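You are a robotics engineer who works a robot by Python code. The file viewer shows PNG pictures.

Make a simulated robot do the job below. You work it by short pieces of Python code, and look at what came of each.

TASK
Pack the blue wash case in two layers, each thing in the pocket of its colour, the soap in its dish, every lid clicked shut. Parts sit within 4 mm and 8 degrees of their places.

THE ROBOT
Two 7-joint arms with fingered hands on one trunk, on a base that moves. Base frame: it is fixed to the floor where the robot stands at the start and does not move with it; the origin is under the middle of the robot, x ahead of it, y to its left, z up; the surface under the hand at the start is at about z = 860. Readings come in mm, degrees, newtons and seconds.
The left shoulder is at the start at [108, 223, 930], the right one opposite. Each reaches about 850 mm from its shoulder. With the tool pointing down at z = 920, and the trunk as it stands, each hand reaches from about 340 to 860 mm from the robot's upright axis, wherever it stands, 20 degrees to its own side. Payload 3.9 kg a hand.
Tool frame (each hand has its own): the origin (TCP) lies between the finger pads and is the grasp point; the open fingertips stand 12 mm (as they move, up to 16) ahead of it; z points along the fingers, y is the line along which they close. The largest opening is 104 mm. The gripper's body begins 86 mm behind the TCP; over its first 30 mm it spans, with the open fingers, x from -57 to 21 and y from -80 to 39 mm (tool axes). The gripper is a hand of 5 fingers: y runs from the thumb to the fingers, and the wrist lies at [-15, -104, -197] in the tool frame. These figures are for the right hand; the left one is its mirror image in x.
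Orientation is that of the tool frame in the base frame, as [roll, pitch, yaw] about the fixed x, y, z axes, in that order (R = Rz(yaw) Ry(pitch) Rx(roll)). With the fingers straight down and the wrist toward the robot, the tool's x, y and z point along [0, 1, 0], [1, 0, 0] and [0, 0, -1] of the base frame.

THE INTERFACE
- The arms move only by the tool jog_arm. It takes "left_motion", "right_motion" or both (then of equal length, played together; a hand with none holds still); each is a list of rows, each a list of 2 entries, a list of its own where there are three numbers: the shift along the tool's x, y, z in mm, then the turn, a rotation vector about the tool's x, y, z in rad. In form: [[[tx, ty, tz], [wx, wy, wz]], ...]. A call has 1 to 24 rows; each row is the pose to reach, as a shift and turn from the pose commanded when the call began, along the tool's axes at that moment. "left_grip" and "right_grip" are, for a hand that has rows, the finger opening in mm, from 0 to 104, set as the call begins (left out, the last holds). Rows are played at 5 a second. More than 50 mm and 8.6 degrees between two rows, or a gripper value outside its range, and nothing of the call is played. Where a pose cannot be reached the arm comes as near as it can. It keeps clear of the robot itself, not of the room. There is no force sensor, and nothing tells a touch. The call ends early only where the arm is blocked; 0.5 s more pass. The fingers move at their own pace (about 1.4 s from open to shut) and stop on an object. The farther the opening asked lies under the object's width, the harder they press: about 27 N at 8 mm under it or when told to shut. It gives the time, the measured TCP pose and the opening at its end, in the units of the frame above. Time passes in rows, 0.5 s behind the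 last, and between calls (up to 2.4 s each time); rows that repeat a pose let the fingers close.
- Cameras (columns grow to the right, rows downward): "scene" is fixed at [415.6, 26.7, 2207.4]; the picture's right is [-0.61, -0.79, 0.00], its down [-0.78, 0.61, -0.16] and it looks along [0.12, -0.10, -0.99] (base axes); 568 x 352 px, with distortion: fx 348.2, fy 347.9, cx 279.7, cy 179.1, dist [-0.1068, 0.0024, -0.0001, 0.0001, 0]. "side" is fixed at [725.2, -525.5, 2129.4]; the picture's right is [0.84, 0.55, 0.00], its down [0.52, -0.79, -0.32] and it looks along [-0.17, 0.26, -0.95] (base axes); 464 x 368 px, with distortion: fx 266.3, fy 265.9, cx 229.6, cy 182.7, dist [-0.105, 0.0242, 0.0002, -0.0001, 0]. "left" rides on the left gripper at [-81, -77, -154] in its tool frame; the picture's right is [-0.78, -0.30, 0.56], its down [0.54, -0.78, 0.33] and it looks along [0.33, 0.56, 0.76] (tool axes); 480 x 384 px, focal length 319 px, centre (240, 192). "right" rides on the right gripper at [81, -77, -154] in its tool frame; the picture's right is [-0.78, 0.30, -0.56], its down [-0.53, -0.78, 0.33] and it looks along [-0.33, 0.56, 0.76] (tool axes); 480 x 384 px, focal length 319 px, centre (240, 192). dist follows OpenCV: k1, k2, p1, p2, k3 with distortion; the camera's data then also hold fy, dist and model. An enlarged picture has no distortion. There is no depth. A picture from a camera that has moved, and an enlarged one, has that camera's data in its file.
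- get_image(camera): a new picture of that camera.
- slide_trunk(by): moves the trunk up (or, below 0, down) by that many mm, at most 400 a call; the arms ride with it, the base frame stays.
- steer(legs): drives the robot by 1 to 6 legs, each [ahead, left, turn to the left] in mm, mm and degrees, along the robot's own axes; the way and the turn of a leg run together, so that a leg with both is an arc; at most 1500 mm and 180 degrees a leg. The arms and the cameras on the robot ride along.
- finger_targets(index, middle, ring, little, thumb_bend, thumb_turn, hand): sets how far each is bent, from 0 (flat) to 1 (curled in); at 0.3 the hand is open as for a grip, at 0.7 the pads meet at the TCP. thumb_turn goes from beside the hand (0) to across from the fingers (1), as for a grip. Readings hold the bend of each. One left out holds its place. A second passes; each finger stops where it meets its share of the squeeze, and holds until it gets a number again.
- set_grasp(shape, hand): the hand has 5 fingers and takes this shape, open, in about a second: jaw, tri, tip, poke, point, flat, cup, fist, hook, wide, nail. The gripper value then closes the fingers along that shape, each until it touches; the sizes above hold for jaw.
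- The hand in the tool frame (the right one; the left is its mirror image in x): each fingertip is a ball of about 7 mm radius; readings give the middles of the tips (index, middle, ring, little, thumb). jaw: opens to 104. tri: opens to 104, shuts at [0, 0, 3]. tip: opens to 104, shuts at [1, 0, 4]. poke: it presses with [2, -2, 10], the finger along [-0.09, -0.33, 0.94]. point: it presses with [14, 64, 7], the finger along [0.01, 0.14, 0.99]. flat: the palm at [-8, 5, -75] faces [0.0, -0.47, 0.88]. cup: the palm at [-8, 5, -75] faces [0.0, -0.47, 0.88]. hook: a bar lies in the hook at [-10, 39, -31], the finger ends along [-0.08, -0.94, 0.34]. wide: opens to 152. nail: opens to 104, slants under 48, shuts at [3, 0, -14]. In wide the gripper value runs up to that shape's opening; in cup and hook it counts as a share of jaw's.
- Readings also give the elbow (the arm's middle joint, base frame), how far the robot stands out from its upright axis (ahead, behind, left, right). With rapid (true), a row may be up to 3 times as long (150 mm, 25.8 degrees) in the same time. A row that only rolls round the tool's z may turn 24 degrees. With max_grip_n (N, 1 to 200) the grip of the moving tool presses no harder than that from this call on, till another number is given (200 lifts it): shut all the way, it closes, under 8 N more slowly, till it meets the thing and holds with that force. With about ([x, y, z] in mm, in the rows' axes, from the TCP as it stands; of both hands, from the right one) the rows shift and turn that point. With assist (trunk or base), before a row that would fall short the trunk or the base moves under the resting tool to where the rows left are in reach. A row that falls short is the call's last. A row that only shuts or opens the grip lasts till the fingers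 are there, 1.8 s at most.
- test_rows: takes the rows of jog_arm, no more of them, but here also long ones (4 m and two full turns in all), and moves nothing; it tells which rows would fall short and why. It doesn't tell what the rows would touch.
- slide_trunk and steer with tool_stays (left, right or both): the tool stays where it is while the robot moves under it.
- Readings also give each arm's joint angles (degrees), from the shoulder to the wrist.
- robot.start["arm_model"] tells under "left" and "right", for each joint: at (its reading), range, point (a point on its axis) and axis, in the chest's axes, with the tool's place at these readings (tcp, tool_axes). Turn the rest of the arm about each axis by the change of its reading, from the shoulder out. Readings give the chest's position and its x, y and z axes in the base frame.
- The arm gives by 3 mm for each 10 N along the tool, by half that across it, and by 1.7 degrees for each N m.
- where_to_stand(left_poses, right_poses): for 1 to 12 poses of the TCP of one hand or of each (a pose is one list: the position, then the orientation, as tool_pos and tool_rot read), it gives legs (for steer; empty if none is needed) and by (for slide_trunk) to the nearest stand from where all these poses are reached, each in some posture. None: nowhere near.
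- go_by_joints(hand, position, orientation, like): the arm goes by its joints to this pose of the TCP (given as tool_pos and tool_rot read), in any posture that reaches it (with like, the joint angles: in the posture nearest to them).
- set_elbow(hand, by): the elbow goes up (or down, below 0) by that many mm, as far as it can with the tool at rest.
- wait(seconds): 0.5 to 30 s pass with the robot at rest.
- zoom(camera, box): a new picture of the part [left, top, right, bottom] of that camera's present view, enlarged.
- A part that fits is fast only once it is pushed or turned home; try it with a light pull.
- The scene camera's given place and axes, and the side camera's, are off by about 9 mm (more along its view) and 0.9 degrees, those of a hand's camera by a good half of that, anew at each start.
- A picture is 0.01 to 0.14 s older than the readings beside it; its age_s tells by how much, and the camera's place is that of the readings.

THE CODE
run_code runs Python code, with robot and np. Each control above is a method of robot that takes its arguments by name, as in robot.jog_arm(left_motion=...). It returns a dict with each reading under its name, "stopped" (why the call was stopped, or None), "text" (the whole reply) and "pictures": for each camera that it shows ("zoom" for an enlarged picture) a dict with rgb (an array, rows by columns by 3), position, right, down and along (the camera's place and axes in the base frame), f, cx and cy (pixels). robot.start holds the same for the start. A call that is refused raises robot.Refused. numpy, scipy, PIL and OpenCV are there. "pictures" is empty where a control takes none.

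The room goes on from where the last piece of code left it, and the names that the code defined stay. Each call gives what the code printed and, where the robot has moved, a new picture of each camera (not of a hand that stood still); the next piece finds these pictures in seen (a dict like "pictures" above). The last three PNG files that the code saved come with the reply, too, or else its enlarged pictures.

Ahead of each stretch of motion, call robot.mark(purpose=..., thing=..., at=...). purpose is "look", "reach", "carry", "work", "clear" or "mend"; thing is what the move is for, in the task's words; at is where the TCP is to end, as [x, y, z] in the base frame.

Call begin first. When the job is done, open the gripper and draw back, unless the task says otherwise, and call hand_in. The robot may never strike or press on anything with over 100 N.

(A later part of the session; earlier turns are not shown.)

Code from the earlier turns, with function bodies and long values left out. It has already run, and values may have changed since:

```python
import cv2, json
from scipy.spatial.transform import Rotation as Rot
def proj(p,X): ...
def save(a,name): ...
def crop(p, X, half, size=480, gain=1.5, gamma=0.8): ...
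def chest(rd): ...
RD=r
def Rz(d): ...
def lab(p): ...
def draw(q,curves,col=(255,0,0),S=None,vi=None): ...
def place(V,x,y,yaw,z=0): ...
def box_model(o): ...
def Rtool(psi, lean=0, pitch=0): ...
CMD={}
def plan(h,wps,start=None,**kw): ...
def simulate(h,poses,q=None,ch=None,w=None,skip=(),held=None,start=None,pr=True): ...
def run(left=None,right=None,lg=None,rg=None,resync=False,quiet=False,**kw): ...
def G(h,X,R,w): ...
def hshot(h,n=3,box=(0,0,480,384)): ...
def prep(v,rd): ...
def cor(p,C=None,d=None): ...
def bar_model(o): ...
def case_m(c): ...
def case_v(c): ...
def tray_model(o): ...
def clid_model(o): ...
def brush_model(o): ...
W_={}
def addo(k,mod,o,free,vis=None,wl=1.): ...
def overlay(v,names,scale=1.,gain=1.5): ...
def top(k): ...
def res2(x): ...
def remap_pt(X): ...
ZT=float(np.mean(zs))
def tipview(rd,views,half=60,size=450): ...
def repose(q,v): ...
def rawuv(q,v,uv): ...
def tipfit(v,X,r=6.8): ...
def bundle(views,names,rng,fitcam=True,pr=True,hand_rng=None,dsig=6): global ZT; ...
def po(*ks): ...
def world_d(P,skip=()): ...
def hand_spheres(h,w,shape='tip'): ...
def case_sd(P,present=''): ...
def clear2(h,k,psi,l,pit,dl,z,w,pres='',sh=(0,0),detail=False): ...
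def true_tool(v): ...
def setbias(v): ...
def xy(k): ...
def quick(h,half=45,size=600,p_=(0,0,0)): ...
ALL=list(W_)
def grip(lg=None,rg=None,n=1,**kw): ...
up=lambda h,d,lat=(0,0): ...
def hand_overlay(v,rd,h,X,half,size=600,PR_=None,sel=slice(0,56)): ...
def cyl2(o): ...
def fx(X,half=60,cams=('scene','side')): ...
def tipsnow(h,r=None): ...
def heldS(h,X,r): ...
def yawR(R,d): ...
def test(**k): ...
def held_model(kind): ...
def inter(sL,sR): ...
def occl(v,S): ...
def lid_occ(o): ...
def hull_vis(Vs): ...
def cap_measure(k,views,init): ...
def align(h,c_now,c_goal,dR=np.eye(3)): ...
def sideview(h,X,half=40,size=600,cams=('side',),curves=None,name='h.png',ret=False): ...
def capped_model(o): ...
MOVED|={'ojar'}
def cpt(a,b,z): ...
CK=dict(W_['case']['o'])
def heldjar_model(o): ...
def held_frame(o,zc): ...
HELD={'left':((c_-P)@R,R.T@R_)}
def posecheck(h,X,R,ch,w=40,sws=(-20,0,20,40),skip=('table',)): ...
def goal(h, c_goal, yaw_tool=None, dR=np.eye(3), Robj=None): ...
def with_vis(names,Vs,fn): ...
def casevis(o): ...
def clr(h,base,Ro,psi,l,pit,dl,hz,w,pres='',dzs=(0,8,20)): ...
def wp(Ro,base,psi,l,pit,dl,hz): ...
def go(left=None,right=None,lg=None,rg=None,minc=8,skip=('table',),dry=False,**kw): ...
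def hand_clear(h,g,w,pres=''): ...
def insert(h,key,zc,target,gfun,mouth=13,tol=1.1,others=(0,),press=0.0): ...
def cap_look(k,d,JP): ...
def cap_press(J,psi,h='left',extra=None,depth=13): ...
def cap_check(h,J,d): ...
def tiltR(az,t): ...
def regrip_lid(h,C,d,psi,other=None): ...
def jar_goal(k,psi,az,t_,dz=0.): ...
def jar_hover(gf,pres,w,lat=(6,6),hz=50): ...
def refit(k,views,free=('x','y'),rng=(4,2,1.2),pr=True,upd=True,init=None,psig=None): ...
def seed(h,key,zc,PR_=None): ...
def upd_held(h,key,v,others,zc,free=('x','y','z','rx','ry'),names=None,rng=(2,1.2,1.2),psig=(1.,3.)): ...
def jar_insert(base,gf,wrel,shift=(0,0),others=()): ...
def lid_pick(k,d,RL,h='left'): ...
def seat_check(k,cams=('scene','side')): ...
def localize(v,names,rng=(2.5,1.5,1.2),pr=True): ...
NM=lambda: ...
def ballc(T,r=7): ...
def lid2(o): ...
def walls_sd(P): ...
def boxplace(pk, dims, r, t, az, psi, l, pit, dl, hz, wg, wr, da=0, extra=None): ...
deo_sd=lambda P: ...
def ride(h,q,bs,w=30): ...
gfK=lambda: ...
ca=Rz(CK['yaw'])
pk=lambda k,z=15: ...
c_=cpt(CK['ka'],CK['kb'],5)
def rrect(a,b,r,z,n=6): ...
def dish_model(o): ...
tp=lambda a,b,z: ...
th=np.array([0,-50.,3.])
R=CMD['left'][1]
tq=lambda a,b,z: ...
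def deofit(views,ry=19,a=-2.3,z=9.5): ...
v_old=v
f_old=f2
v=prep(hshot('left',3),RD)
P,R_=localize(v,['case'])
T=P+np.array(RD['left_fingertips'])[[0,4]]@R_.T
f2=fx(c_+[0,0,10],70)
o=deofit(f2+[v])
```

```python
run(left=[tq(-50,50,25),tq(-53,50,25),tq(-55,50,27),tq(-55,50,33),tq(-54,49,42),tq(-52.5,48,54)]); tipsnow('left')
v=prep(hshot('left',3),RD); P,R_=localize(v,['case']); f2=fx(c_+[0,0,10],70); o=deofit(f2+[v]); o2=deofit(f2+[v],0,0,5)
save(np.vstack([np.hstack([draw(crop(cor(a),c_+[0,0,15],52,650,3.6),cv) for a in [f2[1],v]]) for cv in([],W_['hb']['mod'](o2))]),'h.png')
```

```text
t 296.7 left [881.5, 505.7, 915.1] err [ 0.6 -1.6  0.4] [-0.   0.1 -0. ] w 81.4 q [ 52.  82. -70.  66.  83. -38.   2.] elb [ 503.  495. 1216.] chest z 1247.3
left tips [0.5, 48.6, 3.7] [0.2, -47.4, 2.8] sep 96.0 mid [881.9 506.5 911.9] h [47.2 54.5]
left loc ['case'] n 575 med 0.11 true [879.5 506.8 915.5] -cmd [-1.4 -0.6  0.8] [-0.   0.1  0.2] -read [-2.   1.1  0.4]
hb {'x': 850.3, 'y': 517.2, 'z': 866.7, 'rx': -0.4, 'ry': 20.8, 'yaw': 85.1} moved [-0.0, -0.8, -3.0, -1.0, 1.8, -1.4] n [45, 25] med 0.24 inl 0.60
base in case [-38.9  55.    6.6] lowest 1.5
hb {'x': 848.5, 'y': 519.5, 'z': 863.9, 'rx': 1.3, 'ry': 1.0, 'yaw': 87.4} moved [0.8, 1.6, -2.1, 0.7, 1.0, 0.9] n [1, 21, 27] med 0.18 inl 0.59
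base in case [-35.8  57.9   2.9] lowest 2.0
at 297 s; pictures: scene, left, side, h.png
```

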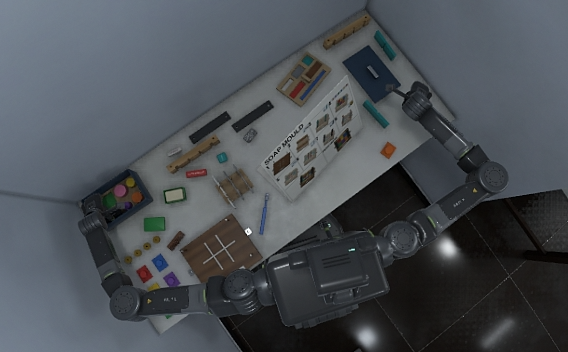

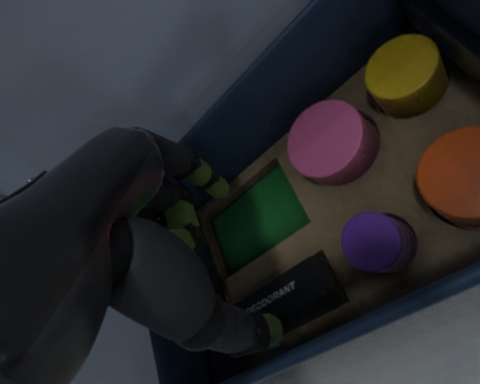

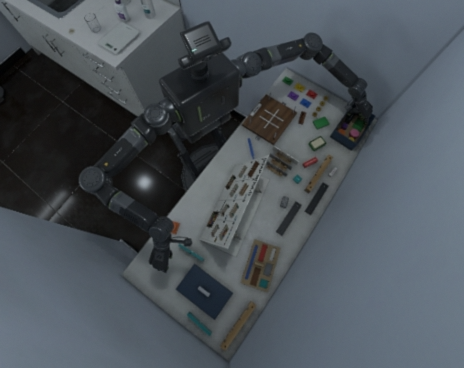

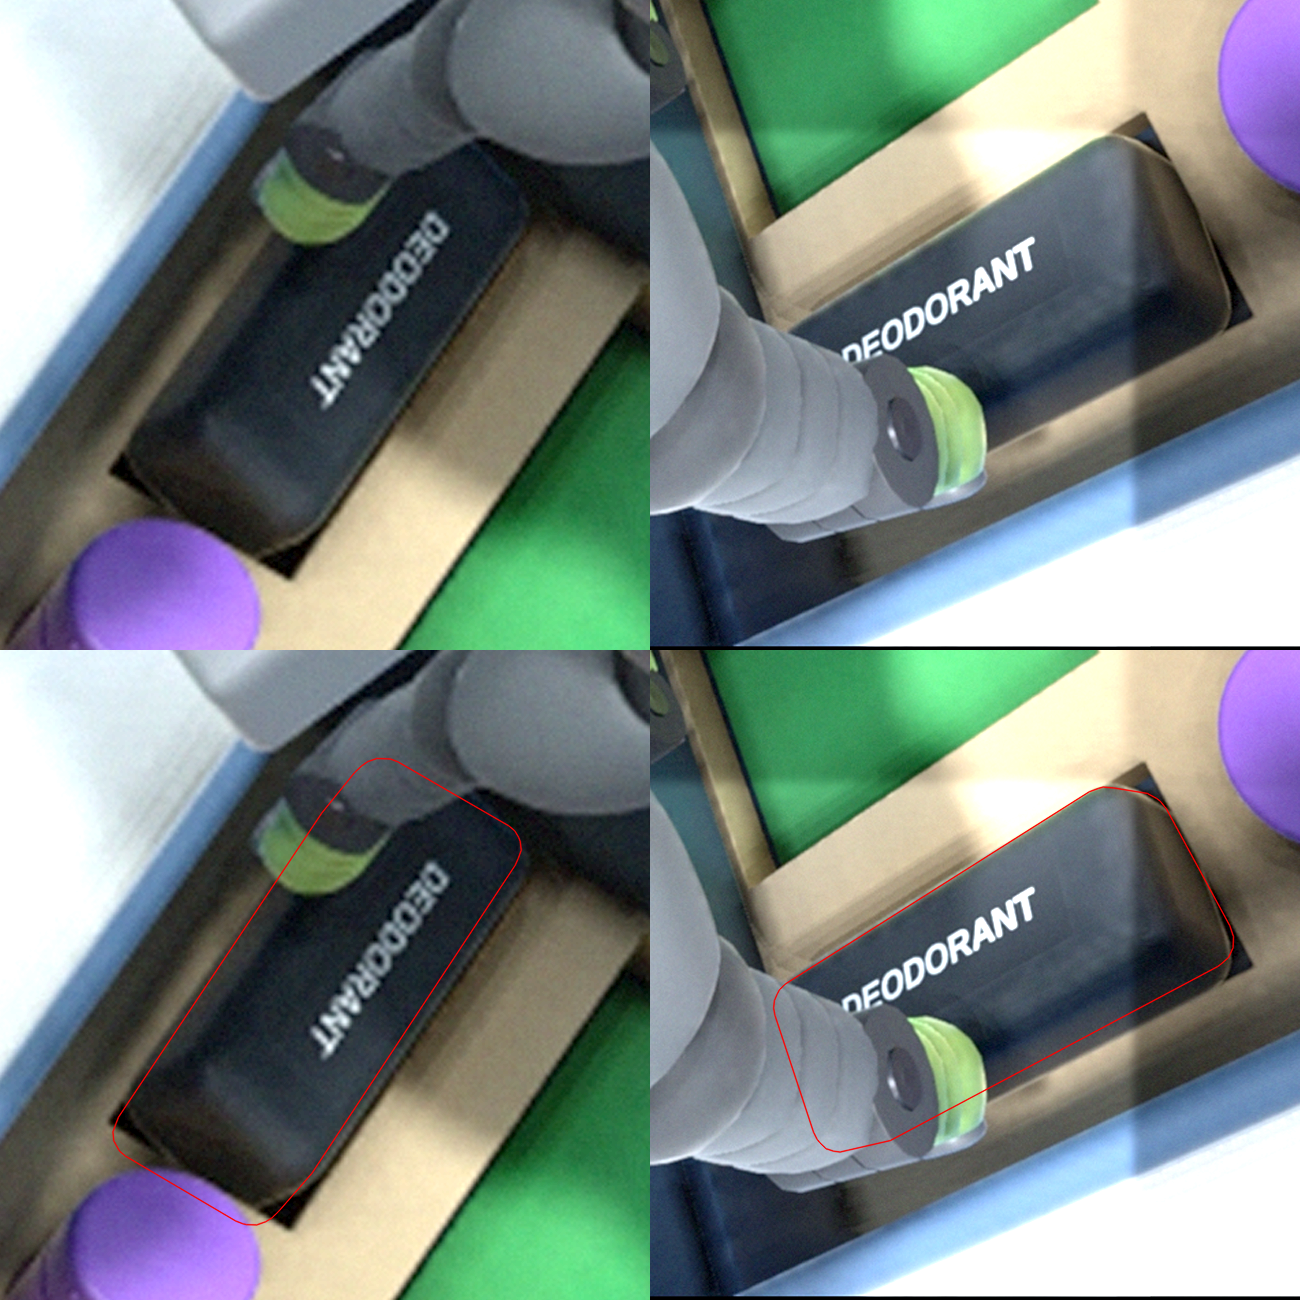

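```python
def corth(p,a0,a1,b0,b1,z,s=8,gain=3.):
    A=a1-np.arange(int((a1-a0)*s))/s; Bv=b1-np.arange(int((b1-b0)*s))/s
    X=cpt(0,0,0)+np.stack([np.repeat(A,len(Bv)),np.tile(Bv,len(A)),np.full(len(A)*len(Bv),float(z))],1)@ca.T
    uv=proj(p,X).reshape(len(A),len(Bv),2).astype(np.float32); im=cv2.remap(p['rgb'],uv[...,0],uv[...,1],cv2.INTER_CUBIC)
    return np.clip(255*(im/255.*gain)**.8,0,255).astype(np.uint8)
def labelz(p1,p2,b0=30,b1=60):
    out=[]
    for z in np.arange(20,36,.5):
        i1,i2=[cv2.GaussianBlur(corth(cor(p),-45,-20,b0,b1,z,6,1.5).mean(2),(0,0),2) for p in(p1,p2)]
        i1=np.clip(i1-np.median(i1),0,None); i2=np.clip(i2-np.median(i2),0,None); out.append((np.sum(i1*i2)/np.sqrt((i1**2).sum()*(i2**2).sum()),z))
    c,z=max(out); i2=corth(cor(p2),-45,-20,b0,b1,z,6,1.5).mean(2); m=i2>(i2.max()+np.median(i2))/2; rr,cc=np.nonzero(m)
    print('label z %.1f corr %.2f a %.1f right end b %.1f'%(z,c,-20-rr.mean()/6,b1-np.percentile(cc,99)/6)); return z
z1=labelz(f_old[1],v_old); z2=labelz(f2[1],v)
rows=[]
for ps,z in(((f_old[1],v_old),z1),((f2[1],v),z2)):
    ims=[corth(cor(p),-62,-8,5,105,15) for p in ps]
    for im in ims:
        for a_ in(CK['ka']-CK['kw']/2,CK['ka']+CK['kw']/2): r_=int((-8-a_)*8); im[r_,::6]=(255,0,0)
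    rows.append(np.hstack(ims))
save(np.vstack(rows),'h.png')
print([((cor(p)['position']-cpt(0,0,0))@ca).round(0) for p in f2+[v,v_old]])
```

```text
label z 28.5 corr 0.94 a -32.0 right end b 35.5
label z 20.0 corr 0.75 a -29.2 right end b 30.9
[array([-445., -457., 1350.]), array([ -94., -987., 1282.]), array([-73., -57., 201.]), array([-71., -53., 172.])]
at 297 s; pictures: h.png
```

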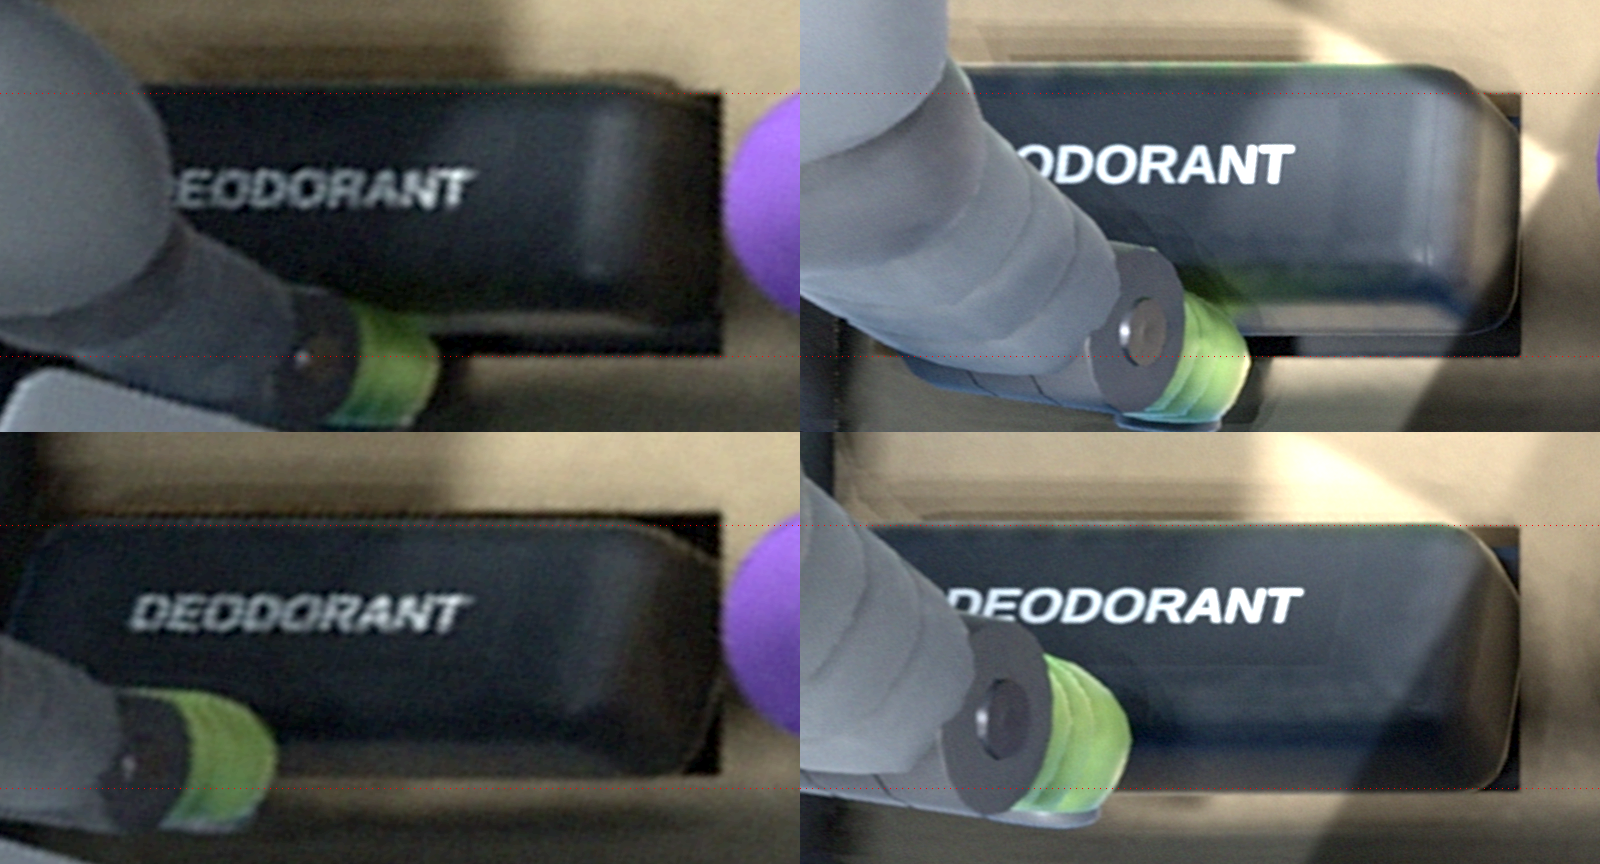

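```python
print(W_['case']['o'] is CK)
fc=fx(cpt(0,0,40),150); oc=refit('case',fc,free=('x','y','yaw'),rng=(3,2,1.2))
def setcase(oc):
    global ca
    CK.update(x=oc['x'],y=oc['y'],yaw=oc['yaw']); ca=Rz(CK['yaw'])
setcase(oc)
v['d']=np.zeros(6); P,R_=localize(v,['case']); T=P+np.array(RD['left_fingertips'])[[0,4]]@R_.T; print('tips in case',((T-cpt(0,0,0))@ca).round(1))
z2=labelz(f2[1],v); o=deofit(f2+[v],22,-4.7,9)
save(np.hstack([draw(crop(cor(a),c_+[0,0,15],52,650,3.6),W_['hb']['mod'](o)+pk('k')) for a in [f2[1],v]]),'h.png')
```

```text
False
case {'x': 882.1, 'y': 459.7, 'yaw': -3.8} moved [1.6, -0.1, -0.3] n [472, 560] med 0.11 inl 0.89
left loc ['case'] n 569 med 0.11 true [881.2 506.6 915.6] -cmd [ 0.3 -0.8  0.9] [0.1 0.1 0. ] -read [-0.3  0.9  0.5]
tips in case [[ 44.3  47.8  47.7]
 [-51.4  47.2  55. ]]
label z 30.0 corr 0.83 a -29.3 right end b 30.3
hb {'x': 850.5, 'y': 517.0, 'z': 867.5, 'rx': -1.6, 'ry': 23.5, 'yaw': 85.0} moved [-0.1, -1.2, -1.5, -2.2, 1.5, -1.5] n [46, 56] med 0.10 inl 0.83
base in case [-41.2  54.2   7.7] lowest 1.3
at 297 s; pictures: h.png
```

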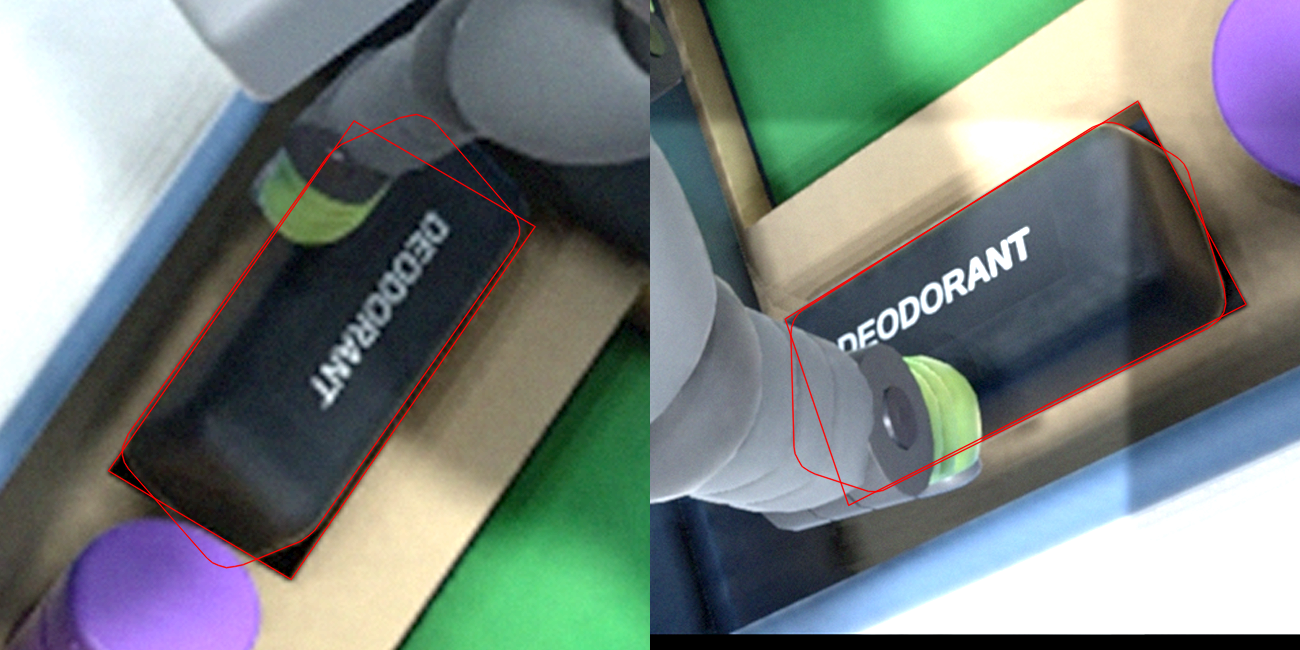

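```python
setbias(v); c_=cpt(CK['ka'],CK['kb'],5); R=CMD['left'][1]; th=np.array([0,-49.,3.])
hand_clear('left',tq(-48,52,31.3),84,'youp')
run(left=[tq(-50.3,50,47),tq(-49.8,52,41),tq(-49.2,52,37.5),tq(-48.4,52,35),tq(-48,52,32.8),tq(-48,52,31.3)]); tipsnow('left')
v=prep(hshot('left',3),RD); P,R_=localize(v,['case']); T=P+np.array(RD['left_fingertips'])[[0,4]]@R_.T; print('tips in case',((T-cpt(0,0,0))@ca).round(1))
f2=fx(c_+[0,0,10],70)
def deoview(ps):
    ims=[corth(cor(p),-62,-8,5,105,15) for p in ps]
    for im in ims:
        for a_ in(CK['ka']-CK['kw']/2,CK['ka']+CK['kw']/2): r_=int((-8-a_)*8); im[r_,::6]=(255,0,0)
    return np.hstack(ims)
labelz(f2[1],v,30,45); save(deoview([f2[1],v]),'h.png')
```

```text
clear [ 1.8  7.8  9.7  9.3  9.2 16.1] 8.0
t 298.2 left [887.0, 510.4, 893.4] err [ 0.5 -0.8  1.4] [-0.1  0.1  0.1] w 82.1 q [ 50.  79. -70.  61.  86. -36.  -1.] elb [ 507.  488. 1201.] chest z 1247.3
left tips [0.5, 48.6, 3.7] [-0.3, -50.0, 3.7] sep 98.6 mid [886.1 511.1 889.8] h [25.4 32.1]
left loc ['case'] n 456 med 0.10 true [886.5 511.8 893. ] -cmd [0.  0.6 1. ] [0.  0.2 0.1] -read [-0.5  1.4 -0.4]
tips in case [[ 49.3  53.4  24.8]
 [-49.1  52.3  31.8]]
label z 27.0 corr 0.73 a -27.1 right end b 30.2
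at 298 s; pictures: scene, left, side, h.png
```

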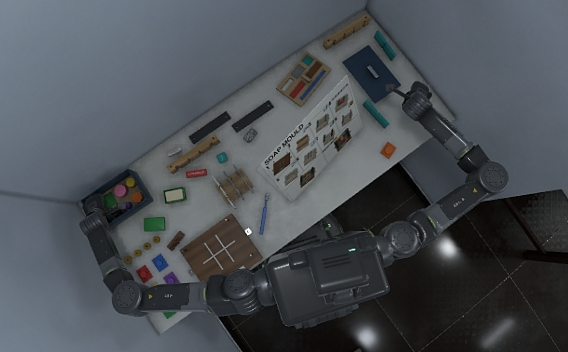

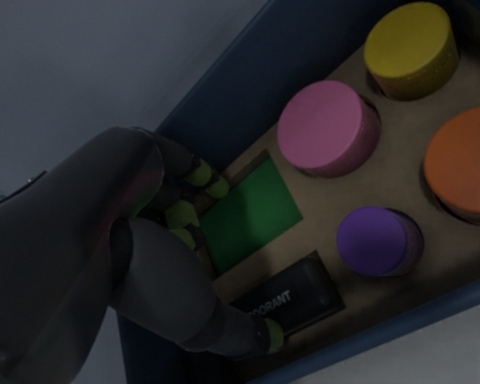

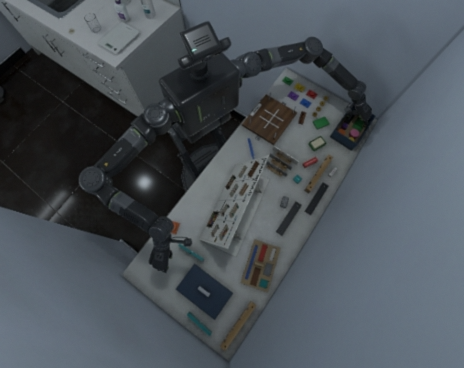

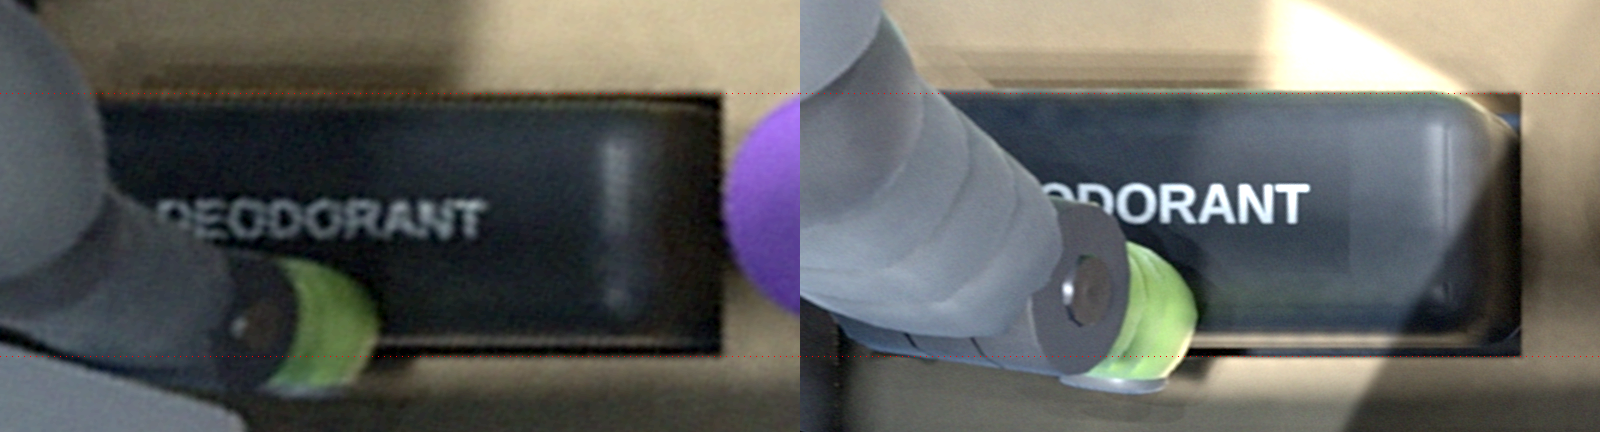

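```python
print([(round(W_['nut%d'%i]['o']['x']),round(W_['nut%d'%i]['o']['y']),round(W_['nut%d'%i]['o']['d']),round(W_['nut%d'%i]['o']['h'])) for i in range(4)], W_['dishlid']['o'])
ol=W_['dishlid']['o']; XL=np.r_[xy('dishlid'),ZT+8]
for ps,w in((ol['yaw']-90,64),(ol['yaw'],94),(ol['yaw']-180,94)):
    print(round(ps),posecheck('left',XL,Rtool(ps,0,-1.2),chest(RD),w),'| on dish',posecheck('left',np.r_[xy('dish2'),ZT+30],Rtool(ps+7,0,-1.2),chest(RD),w))
RLd=Rtool(ol['yaw'],0,-1.2); PLd=G('left',XL,RLd,82)
robot.mark(purpose='reach',thing='soap dish lid',at=PLd.tolist())
P,R=CMD['left']
pL=plan('left',[up('left',20)+(8,),(P+ca@[0,-15,125],R,40),(np.array([770,430,1010.]),Rtool(35,0,-1.2),50),(PLd+[0,0,90],RLd,30),(PLd+[0,0,30],RLd)],v0=5,acc=7,v1=8)
go(left=pL,minc=3,dry=True)
```

```text
[(673, 432, 26, 14), (674, 477, 26, 14), (676, 522, 26, 14), (678, 567, 26, 13)] {'x': 726.3341975104964, 'y': 404.6065727333706, 'yaw': 56.4230259096072, 'a': 81.64286529761134, 'b': 53.50235461004905, 'h': 11.37010843470135, 'r': 2, 'z': np.float64(861.0608581734688)}
-34 nuts    -2 |   3/76    3/44   14/33   19/41  | on dish bar1    36 |  32/80   32/53   32/54  -36/81 
56 nuts    32 |  23/63   29/55   29/54  -32/82  | on dish caseN   26 |   4/72   13/121  24/136  -5/142
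-124 caseN   35 |   8/70   19/70   27/70    7/70  | on dish caseN   26 |  20/92   32/92   28/92    2/92 
left rows 18 ikerr 0.2 jm 23 q [ 49.  91. -80. 117.  38. -78. 119.] elb [ 467.  514. 1241.] | hand-caseF 7@0, hand-caseL 9@0, hand-caseN 12@2, arm-wallL 39@10, hand-wallB 42@0
NOT RUN []
at 298 s; pictures: none, as the robot has not moved
```

```python
go(left=pL[:6],minc=3); go(left=pL[6:],lg=94); tipsnow('left')
f2=fx(c_+[0,0,10],70); save(deoview(f2),'g.png'); refit('case',fx(cpt(0,0,40),150),free=('x','y','yaw'),upd=False,rng=(2,1.2))
v=prep(hshot('left',3),RD); localize(v,NM()); setbias(v); fl=fx(XL,70)
def dlid_model(o):
    P=lambda V:place(V,o['x'],o['y'],o['yaw'],o['z'])
    return [('hull',P(np.vstack([rrect(o['a'],o['b'],4,z) for z in(o['z0'],o['h']-1.2)]+[rrect(o['a']-2.4,o['b']-2.4,3,o['h'])])))]
addo('dl2',dlid_model,dict(ol,z0=0.,a=82,b=54,h=10),'x y yaw')
o=refit('dl2',[v]+fl,free=('x','y','yaw','a','b','h','z0'),rng=(2,1.2,1))
save(np.vstack([np.hstack([draw(crop(cor(a),XL,60,560,2.2),cv) for a in fl+[v]]) for cv in([],dlid_model(o))]),'h.png')
```

```text
left rows 6 ikerr 0.1 jm 58 q [ 60.  89. -64.  78.  76. -53.  11.] elb [ 481.  508. 1241.] | hand-caseF 7@0, hand-caseL 9@0, hand-caseN 12@2, hand-wallB 42@0, arm-wallL 56@5
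t 300.5 left [874.2, 488.9, 1013.8] err [-0.5 -1.5  0.2] [-0.1  0.1  0.1] w 82.4 q [ 58.  88. -63.  77.  76. -54.  12.] elb [ 480.  504. 1243.] chest z 1247.3
left rows 12 ikerr 0.2 jm 23 q [ 48.  91. -78. 117.  38. -78. 119.] elb [ 467.  514. 1241.] | arm-wallL 39@4, hand-caseN 40@6, hand-nuts 55@11, hand-wallB 59@0, hand-caseF 66@0
t 303.9 left [724.5, 405.1, 902.3] err [-1.8  0.6 -0.1] [-0.2  0.2 -0.1] w 93.4 q [ 46.  91. -76. 117.  39. -78. 119.] elb [ 466.  515. 1245.] chest z 1247.3
left tips [-0.2, 54.2, 3.6] [-0.3, -54.9, 3.2] sep 109.1 mid [724.5 404.7 898.9] h [38.5 37.2]
case {'x': 882.0, 'y': 459.6, 'yaw': -3.7} moved [-0.1, -0.2, 0.0] n [791, 766] med 0.10 inl 0.92
left loc ['dishlid', 'case', 'tR', 'tB', 'dish2'] n 543 med 0.21 true [725.9 405.3 903.2] -cmd [-0.4  0.7  0.8] [-0.3  0.1 -0.1] -read [1.4 0.2 0.9]
dl2 {'x': 727.0, 'y': 404.3, 'yaw': 56.2, 'a': 81.0, 'b': 53.7, 'h': 12.0, 'z0': 0.6} moved [0.7, -0.3, -0.2, -1.0, -0.3, 2.0, 0.6] n [114, 40] med 0.11 inl 0.83
at 304 s; pictures: scene, left, side, g.png, h.png
```

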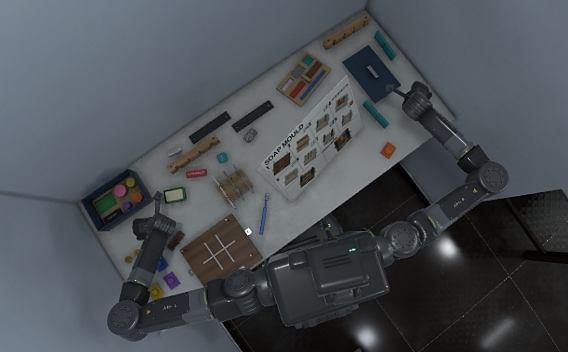

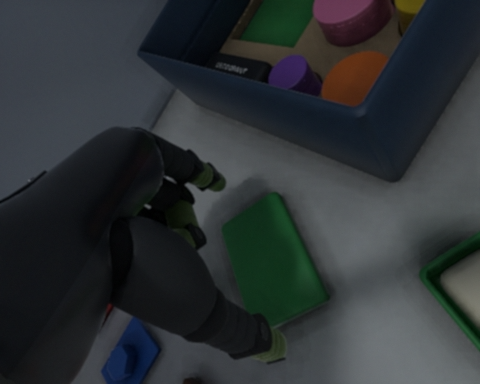

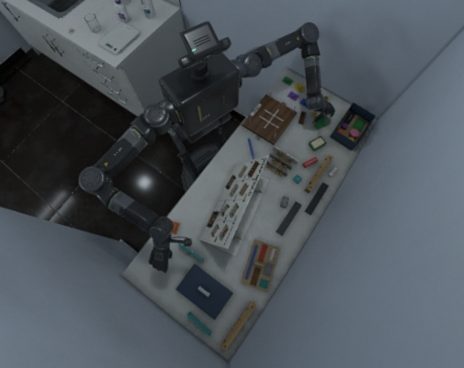

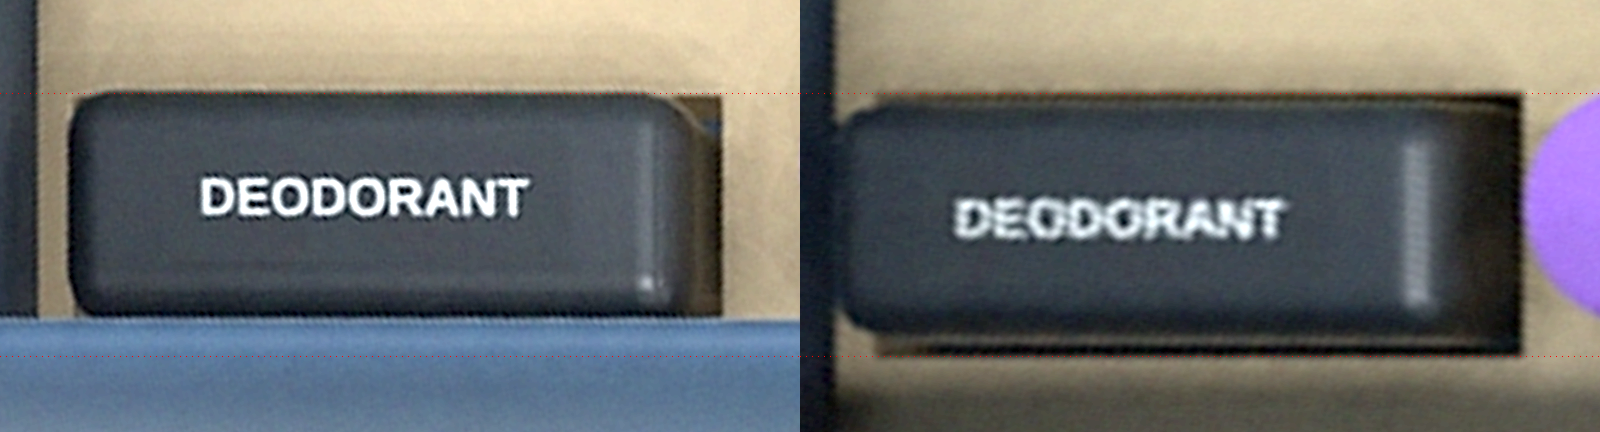

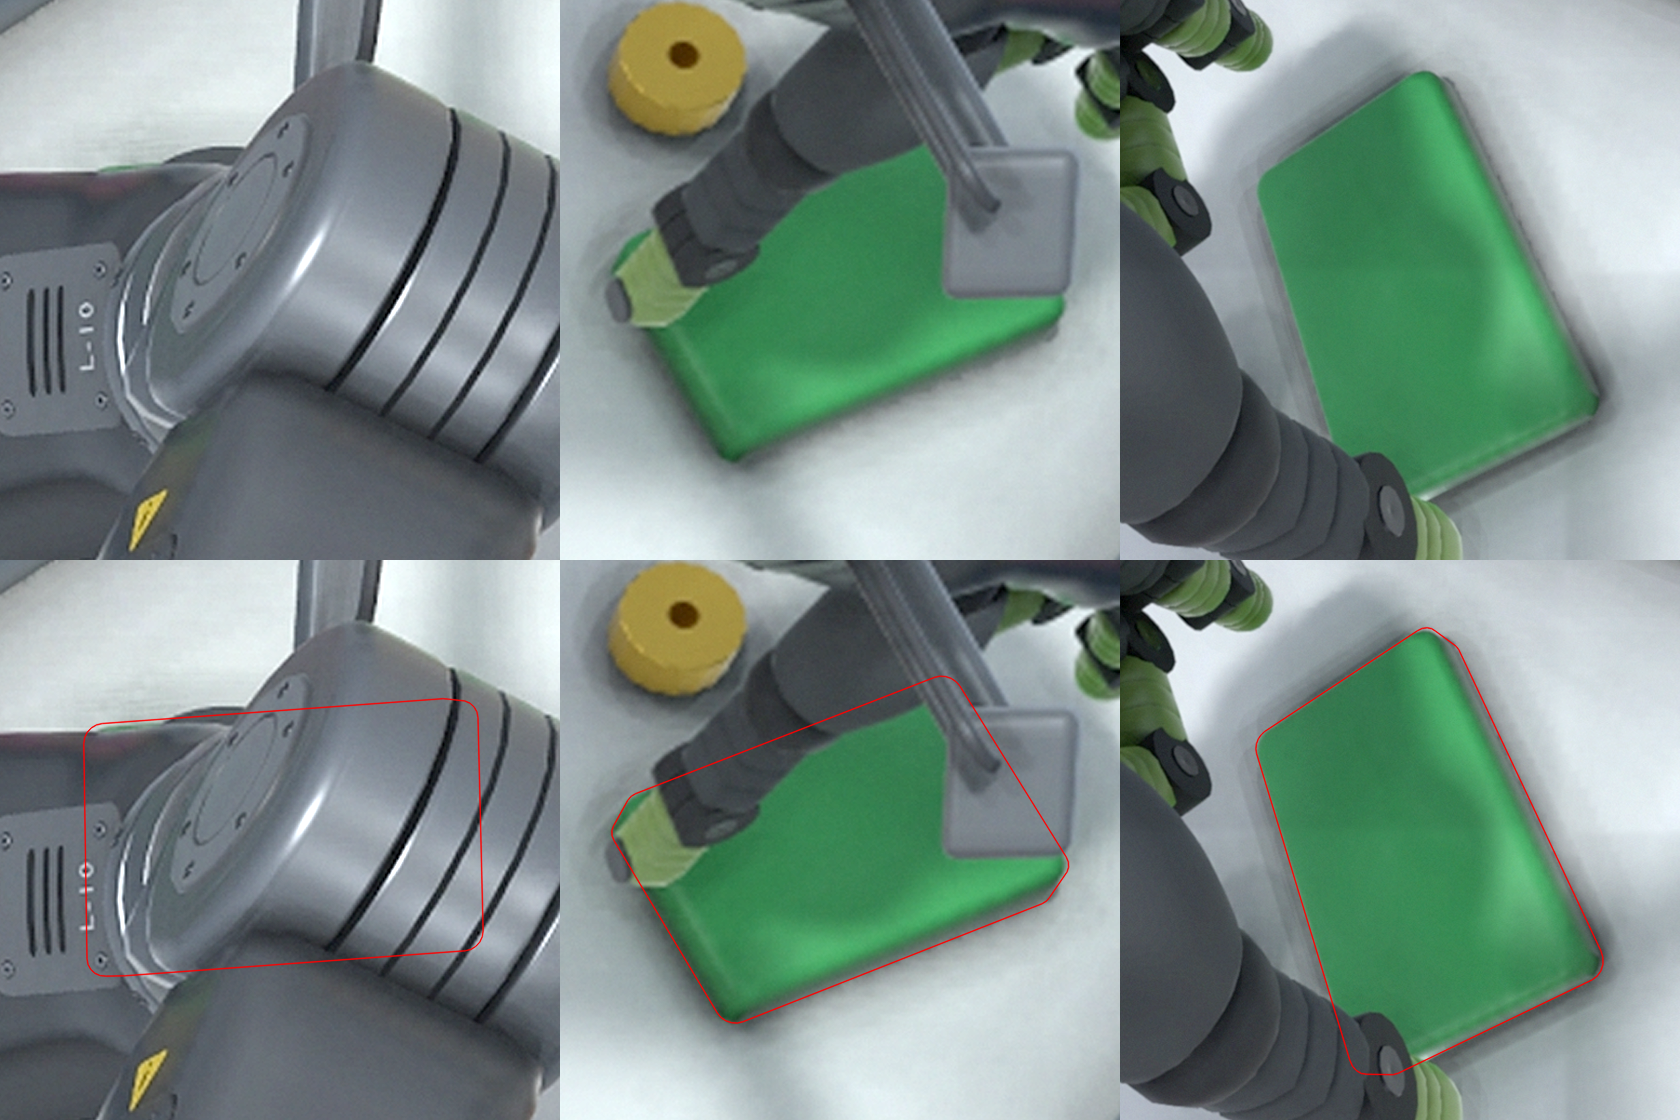

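```python
MOVED.add('dishlid'); ALL.append('dl2')
o=refit('dl2',[v]+fl,free=('x','y','yaw','a','b','h','z0'),init=dict(x=726.5,y=404.5,z0=4.5,a=82,b=54,h=12),rng=(1,1,.8)); ol=dict(o)
v['d']=np.zeros(6); localize(v,NM()); setbias(v)
RLd=Rtool(ol['yaw'],0,-0.6); XL=np.r_[xy('dl2'),ZT+8.3]; PLd=XL-RLd@[0,0,4.3]
im0=np.hstack([draw(crop(cor(a),XL,60,560,2.2),dlid_model(o)) for a in fl[1:]+[v]])
run(left=plan('left',[(PLd,RLd)],v0=10,v1=4,acc=4)); tipsnow('left')
v=prep(hshot('left',3),RD); P,R=localize(v,NM()); T=P+np.array(RD['left_fingertips'])[[0,4]]@R.T; print((T-np.r_[xy('dl2'),ZT])@Rz(ol['yaw']))
save(np.hstack([im0,draw(crop(cor(v),XL,65,560,2.2),dlid_model(o)+ballc(T))]),'h.png')
```

```text
dl2 {'x': 726.3, 'y': 403.7, 'yaw': 56.9, 'a': 81.8, 'b': 52.2, 'h': 12.8, 'z0': 6.1} moved [-0.2, -0.8, 0.7, -0.2, -1.8, 0.8, 1.6] n [110, 40] med 0.12 inl 0.95
left loc ['case', 'tR', 'tB', 'dish2', 'dl2'] n 556 med 0.20 true [725.9 405.4 903. ] -cmd [ 0.1  0.2 -0.1] [ 0. -0.  0.] -read [1.4 0.3 0.7]
t 305.0 left [726.4, 402.3, 872.7] err [ 0.1 -1.4 -1. ] [ 0.3 -0.2 -0.1] w 93.4 q [ 43.  88. -77. 114.  36. -76. 122.] elb [ 476.  506. 1228.] chest z 1247.3
left tips [-0.2, 54.2, 3.6] [-0.3, -54.9, 3.2] sep 109.1 mid [726.4 401.9 869.3] h [8.9 7.6]
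left loc ['case', 'tB', 'dish2', 'dl2'] n 409 med 0.19 true [726.9 403.4 873.2] -cmd [ 0.6 -0.3 -0.5] [ 0.2 -0.2 -0.1] -read [0.5 1.1 0.5]
[[ 54.3  -0.9   9.4]
 [-54.8  -0.9   8. ]]
at 305 s; pictures: scene, left, side, h.png
```

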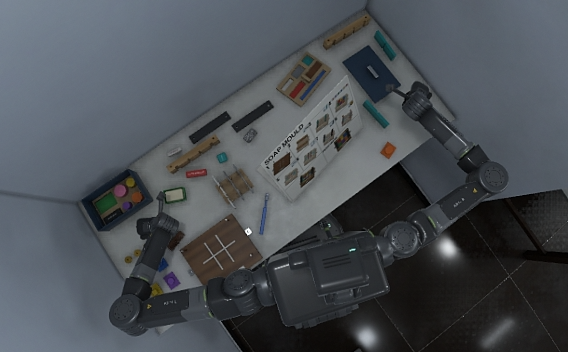

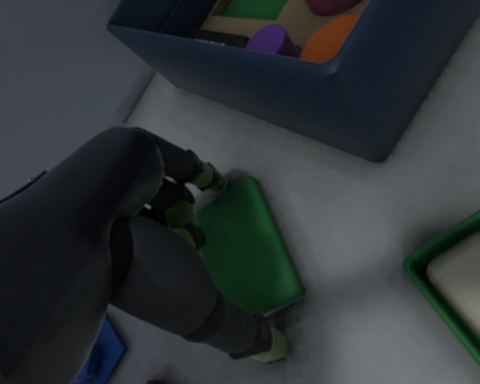

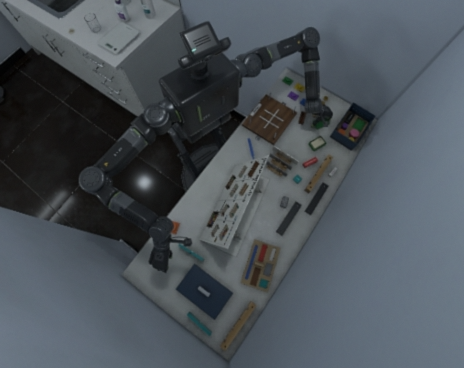

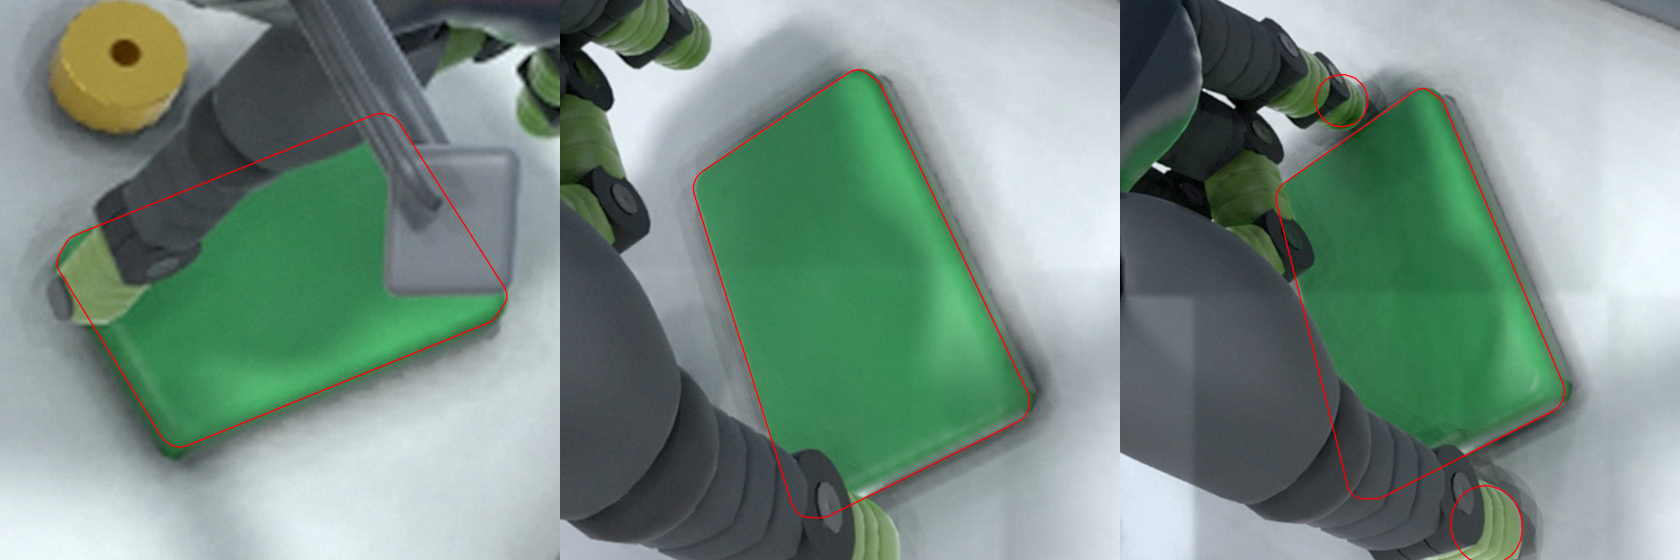

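```python
ol.update(x=726.8,y=404.3,yaw=56.3,a=81.7,b=53.7,h=11.6,z0=.5); W_['dl2']['o']=dict(ol); MOVED.add('dl2')
grip(lg=62,max_grip_n=16); tipsnow('left')
HELD['left']=((np.r_[xy('dl2'),ZT]-P)@R,R.T@Rz(ol['yaw']))
if not 72<RD['left_gripper_width']<88: raise RuntimeError('width')
od=dict(W_['dish2']['o']); RDi=Rz(od['yaw']); gS=goal('left',np.r_[od['x'],od['y'],ZT+48],Robj=RDi)
robot.mark(purpose='carry',thing='soap dish lid',at=(gS[0]-[0,0,26]).tolist())
pL=plan('left',[up('left',60,(0,-5))+(25,),(gS[0]+[-12,25,18],gS[1],25),gS],v0=4,v1=8,acc=7)
t_,Rr=HELD['left']; sp=np.array([np.r_[t_+Rr@[s,u,5],8] for s in(-36,36) for u in(-22,22)])
simulate('left',pL,w=82,held=sp,skip=('table',)); go(left=pL); tipsnow('left')
def hlid_model(o):
    R=Rot.from_rotvec([o['rx'],o['ry'],0],degrees=True).as_matrix()@Rz(o['yaw']); T=lambda V:(V-[0,0,o['zc']])@R.T+[o['x'],o['y'],o['z']+o['zc']]
    return [('hull',T(np.vstack([rrect(o['a'],o['b'],4,z) for z in(.8,o['h']-1.2)]+[rrect(o['a']-2.4,o['b']-2.4,3,z) for z in(0,o['h'])])))]
addo('hl',hlid_model,dict(ol,rx=0,ry=0,zc=6),'x y z')
X=seed('left','hl',6); v=prep(hshot('left',3),RD); f2=fx(X,75)
o=upd_held('left','hl',v,f2,6,free=('x','y','z','rx','ry','yaw'),rng=(2.5,1.5,1.2),psig=(1.5,3))
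save(np.vstack([np.hstack([draw(crop(cor(a),X+[0,0,-8],70,550,2.2),cv) for a in f2+[v]]) for cv in([],hlid_model(o)+dish_model(od))]),'h.png')
```

```text
t 306.3 left [726.4, 402.4, 873.0] err [ 0.1 -1.3 -0.7] [ 0.3 -0.2 -0.1] w 78.4 q [ 43.  88. -77. 114.  36. -76. 122.] elb [ 475.  509. 1225.] chest z 1247.3
left tips [0.9, 45.0, 3.6] [0.0, -46.1, 2.5] sep 91.1 mid [725.7 402.2 869.9] h [9.  8.7]
left rows 11 ikerr 0.1 jm 10 q [  53.   67.  -70.  112.   42. -105.  126.] elb [ 558.  443. 1164.] | hand-caseN 14@6, hand-caseR 14@6, hand-nuts 21@0, arm-wallL 50@3, hand-bar1 65@10
left rows 11 ikerr 0.1 jm 10 q [  53.   67.  -70.  112.   42. -105.  126.] elb [ 558.  443. 1164.] | hand-caseN 22@7, hand-caseR 22@7, hand-nuts 36@0, arm-wallL 50@3, hand-tilesR 76@0
t 309.1 left [768.0, 269.5, 919.7] err [ 1.5 -2.9 -1.5] [ 0.3 -0.1  0. ] w 78.8 q [  56.   66.  -73.  111.   42. -105.  127.] elb [ 562.  441. 1170.] chest z 1247.8
left tips [-0.3, 45.6, 3.4] [0.0, -46.1, 2.5] sep 91.7 mid [768.1 269.3 916.7] h [56.2 55.2]
left loc ['paste', 'comb', 'case', 'dish2'] n 588 med 0.13 true [767.7 271.  920.4] -cmd [ 1.2 -1.4 -0.8] [0.3 0.1 0.1] -read [-0.3  1.5  0.7]
hl {'x': 767.4, 'y': 270.9, 'z': 908.1, 'rx': -0.2, 'ry': -0.3, 'yaw': 63.6} moved [-0.1, -1.0, -0.1, -0.5, -0.5, 0.1] n [39, 67] med 0.01 inl 0.94
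held in tool [ 0.1 -0.5 12.2] was [ 0.5  0.5 12.1]
at 309 s; pictures: scene, left, side, h.png
```

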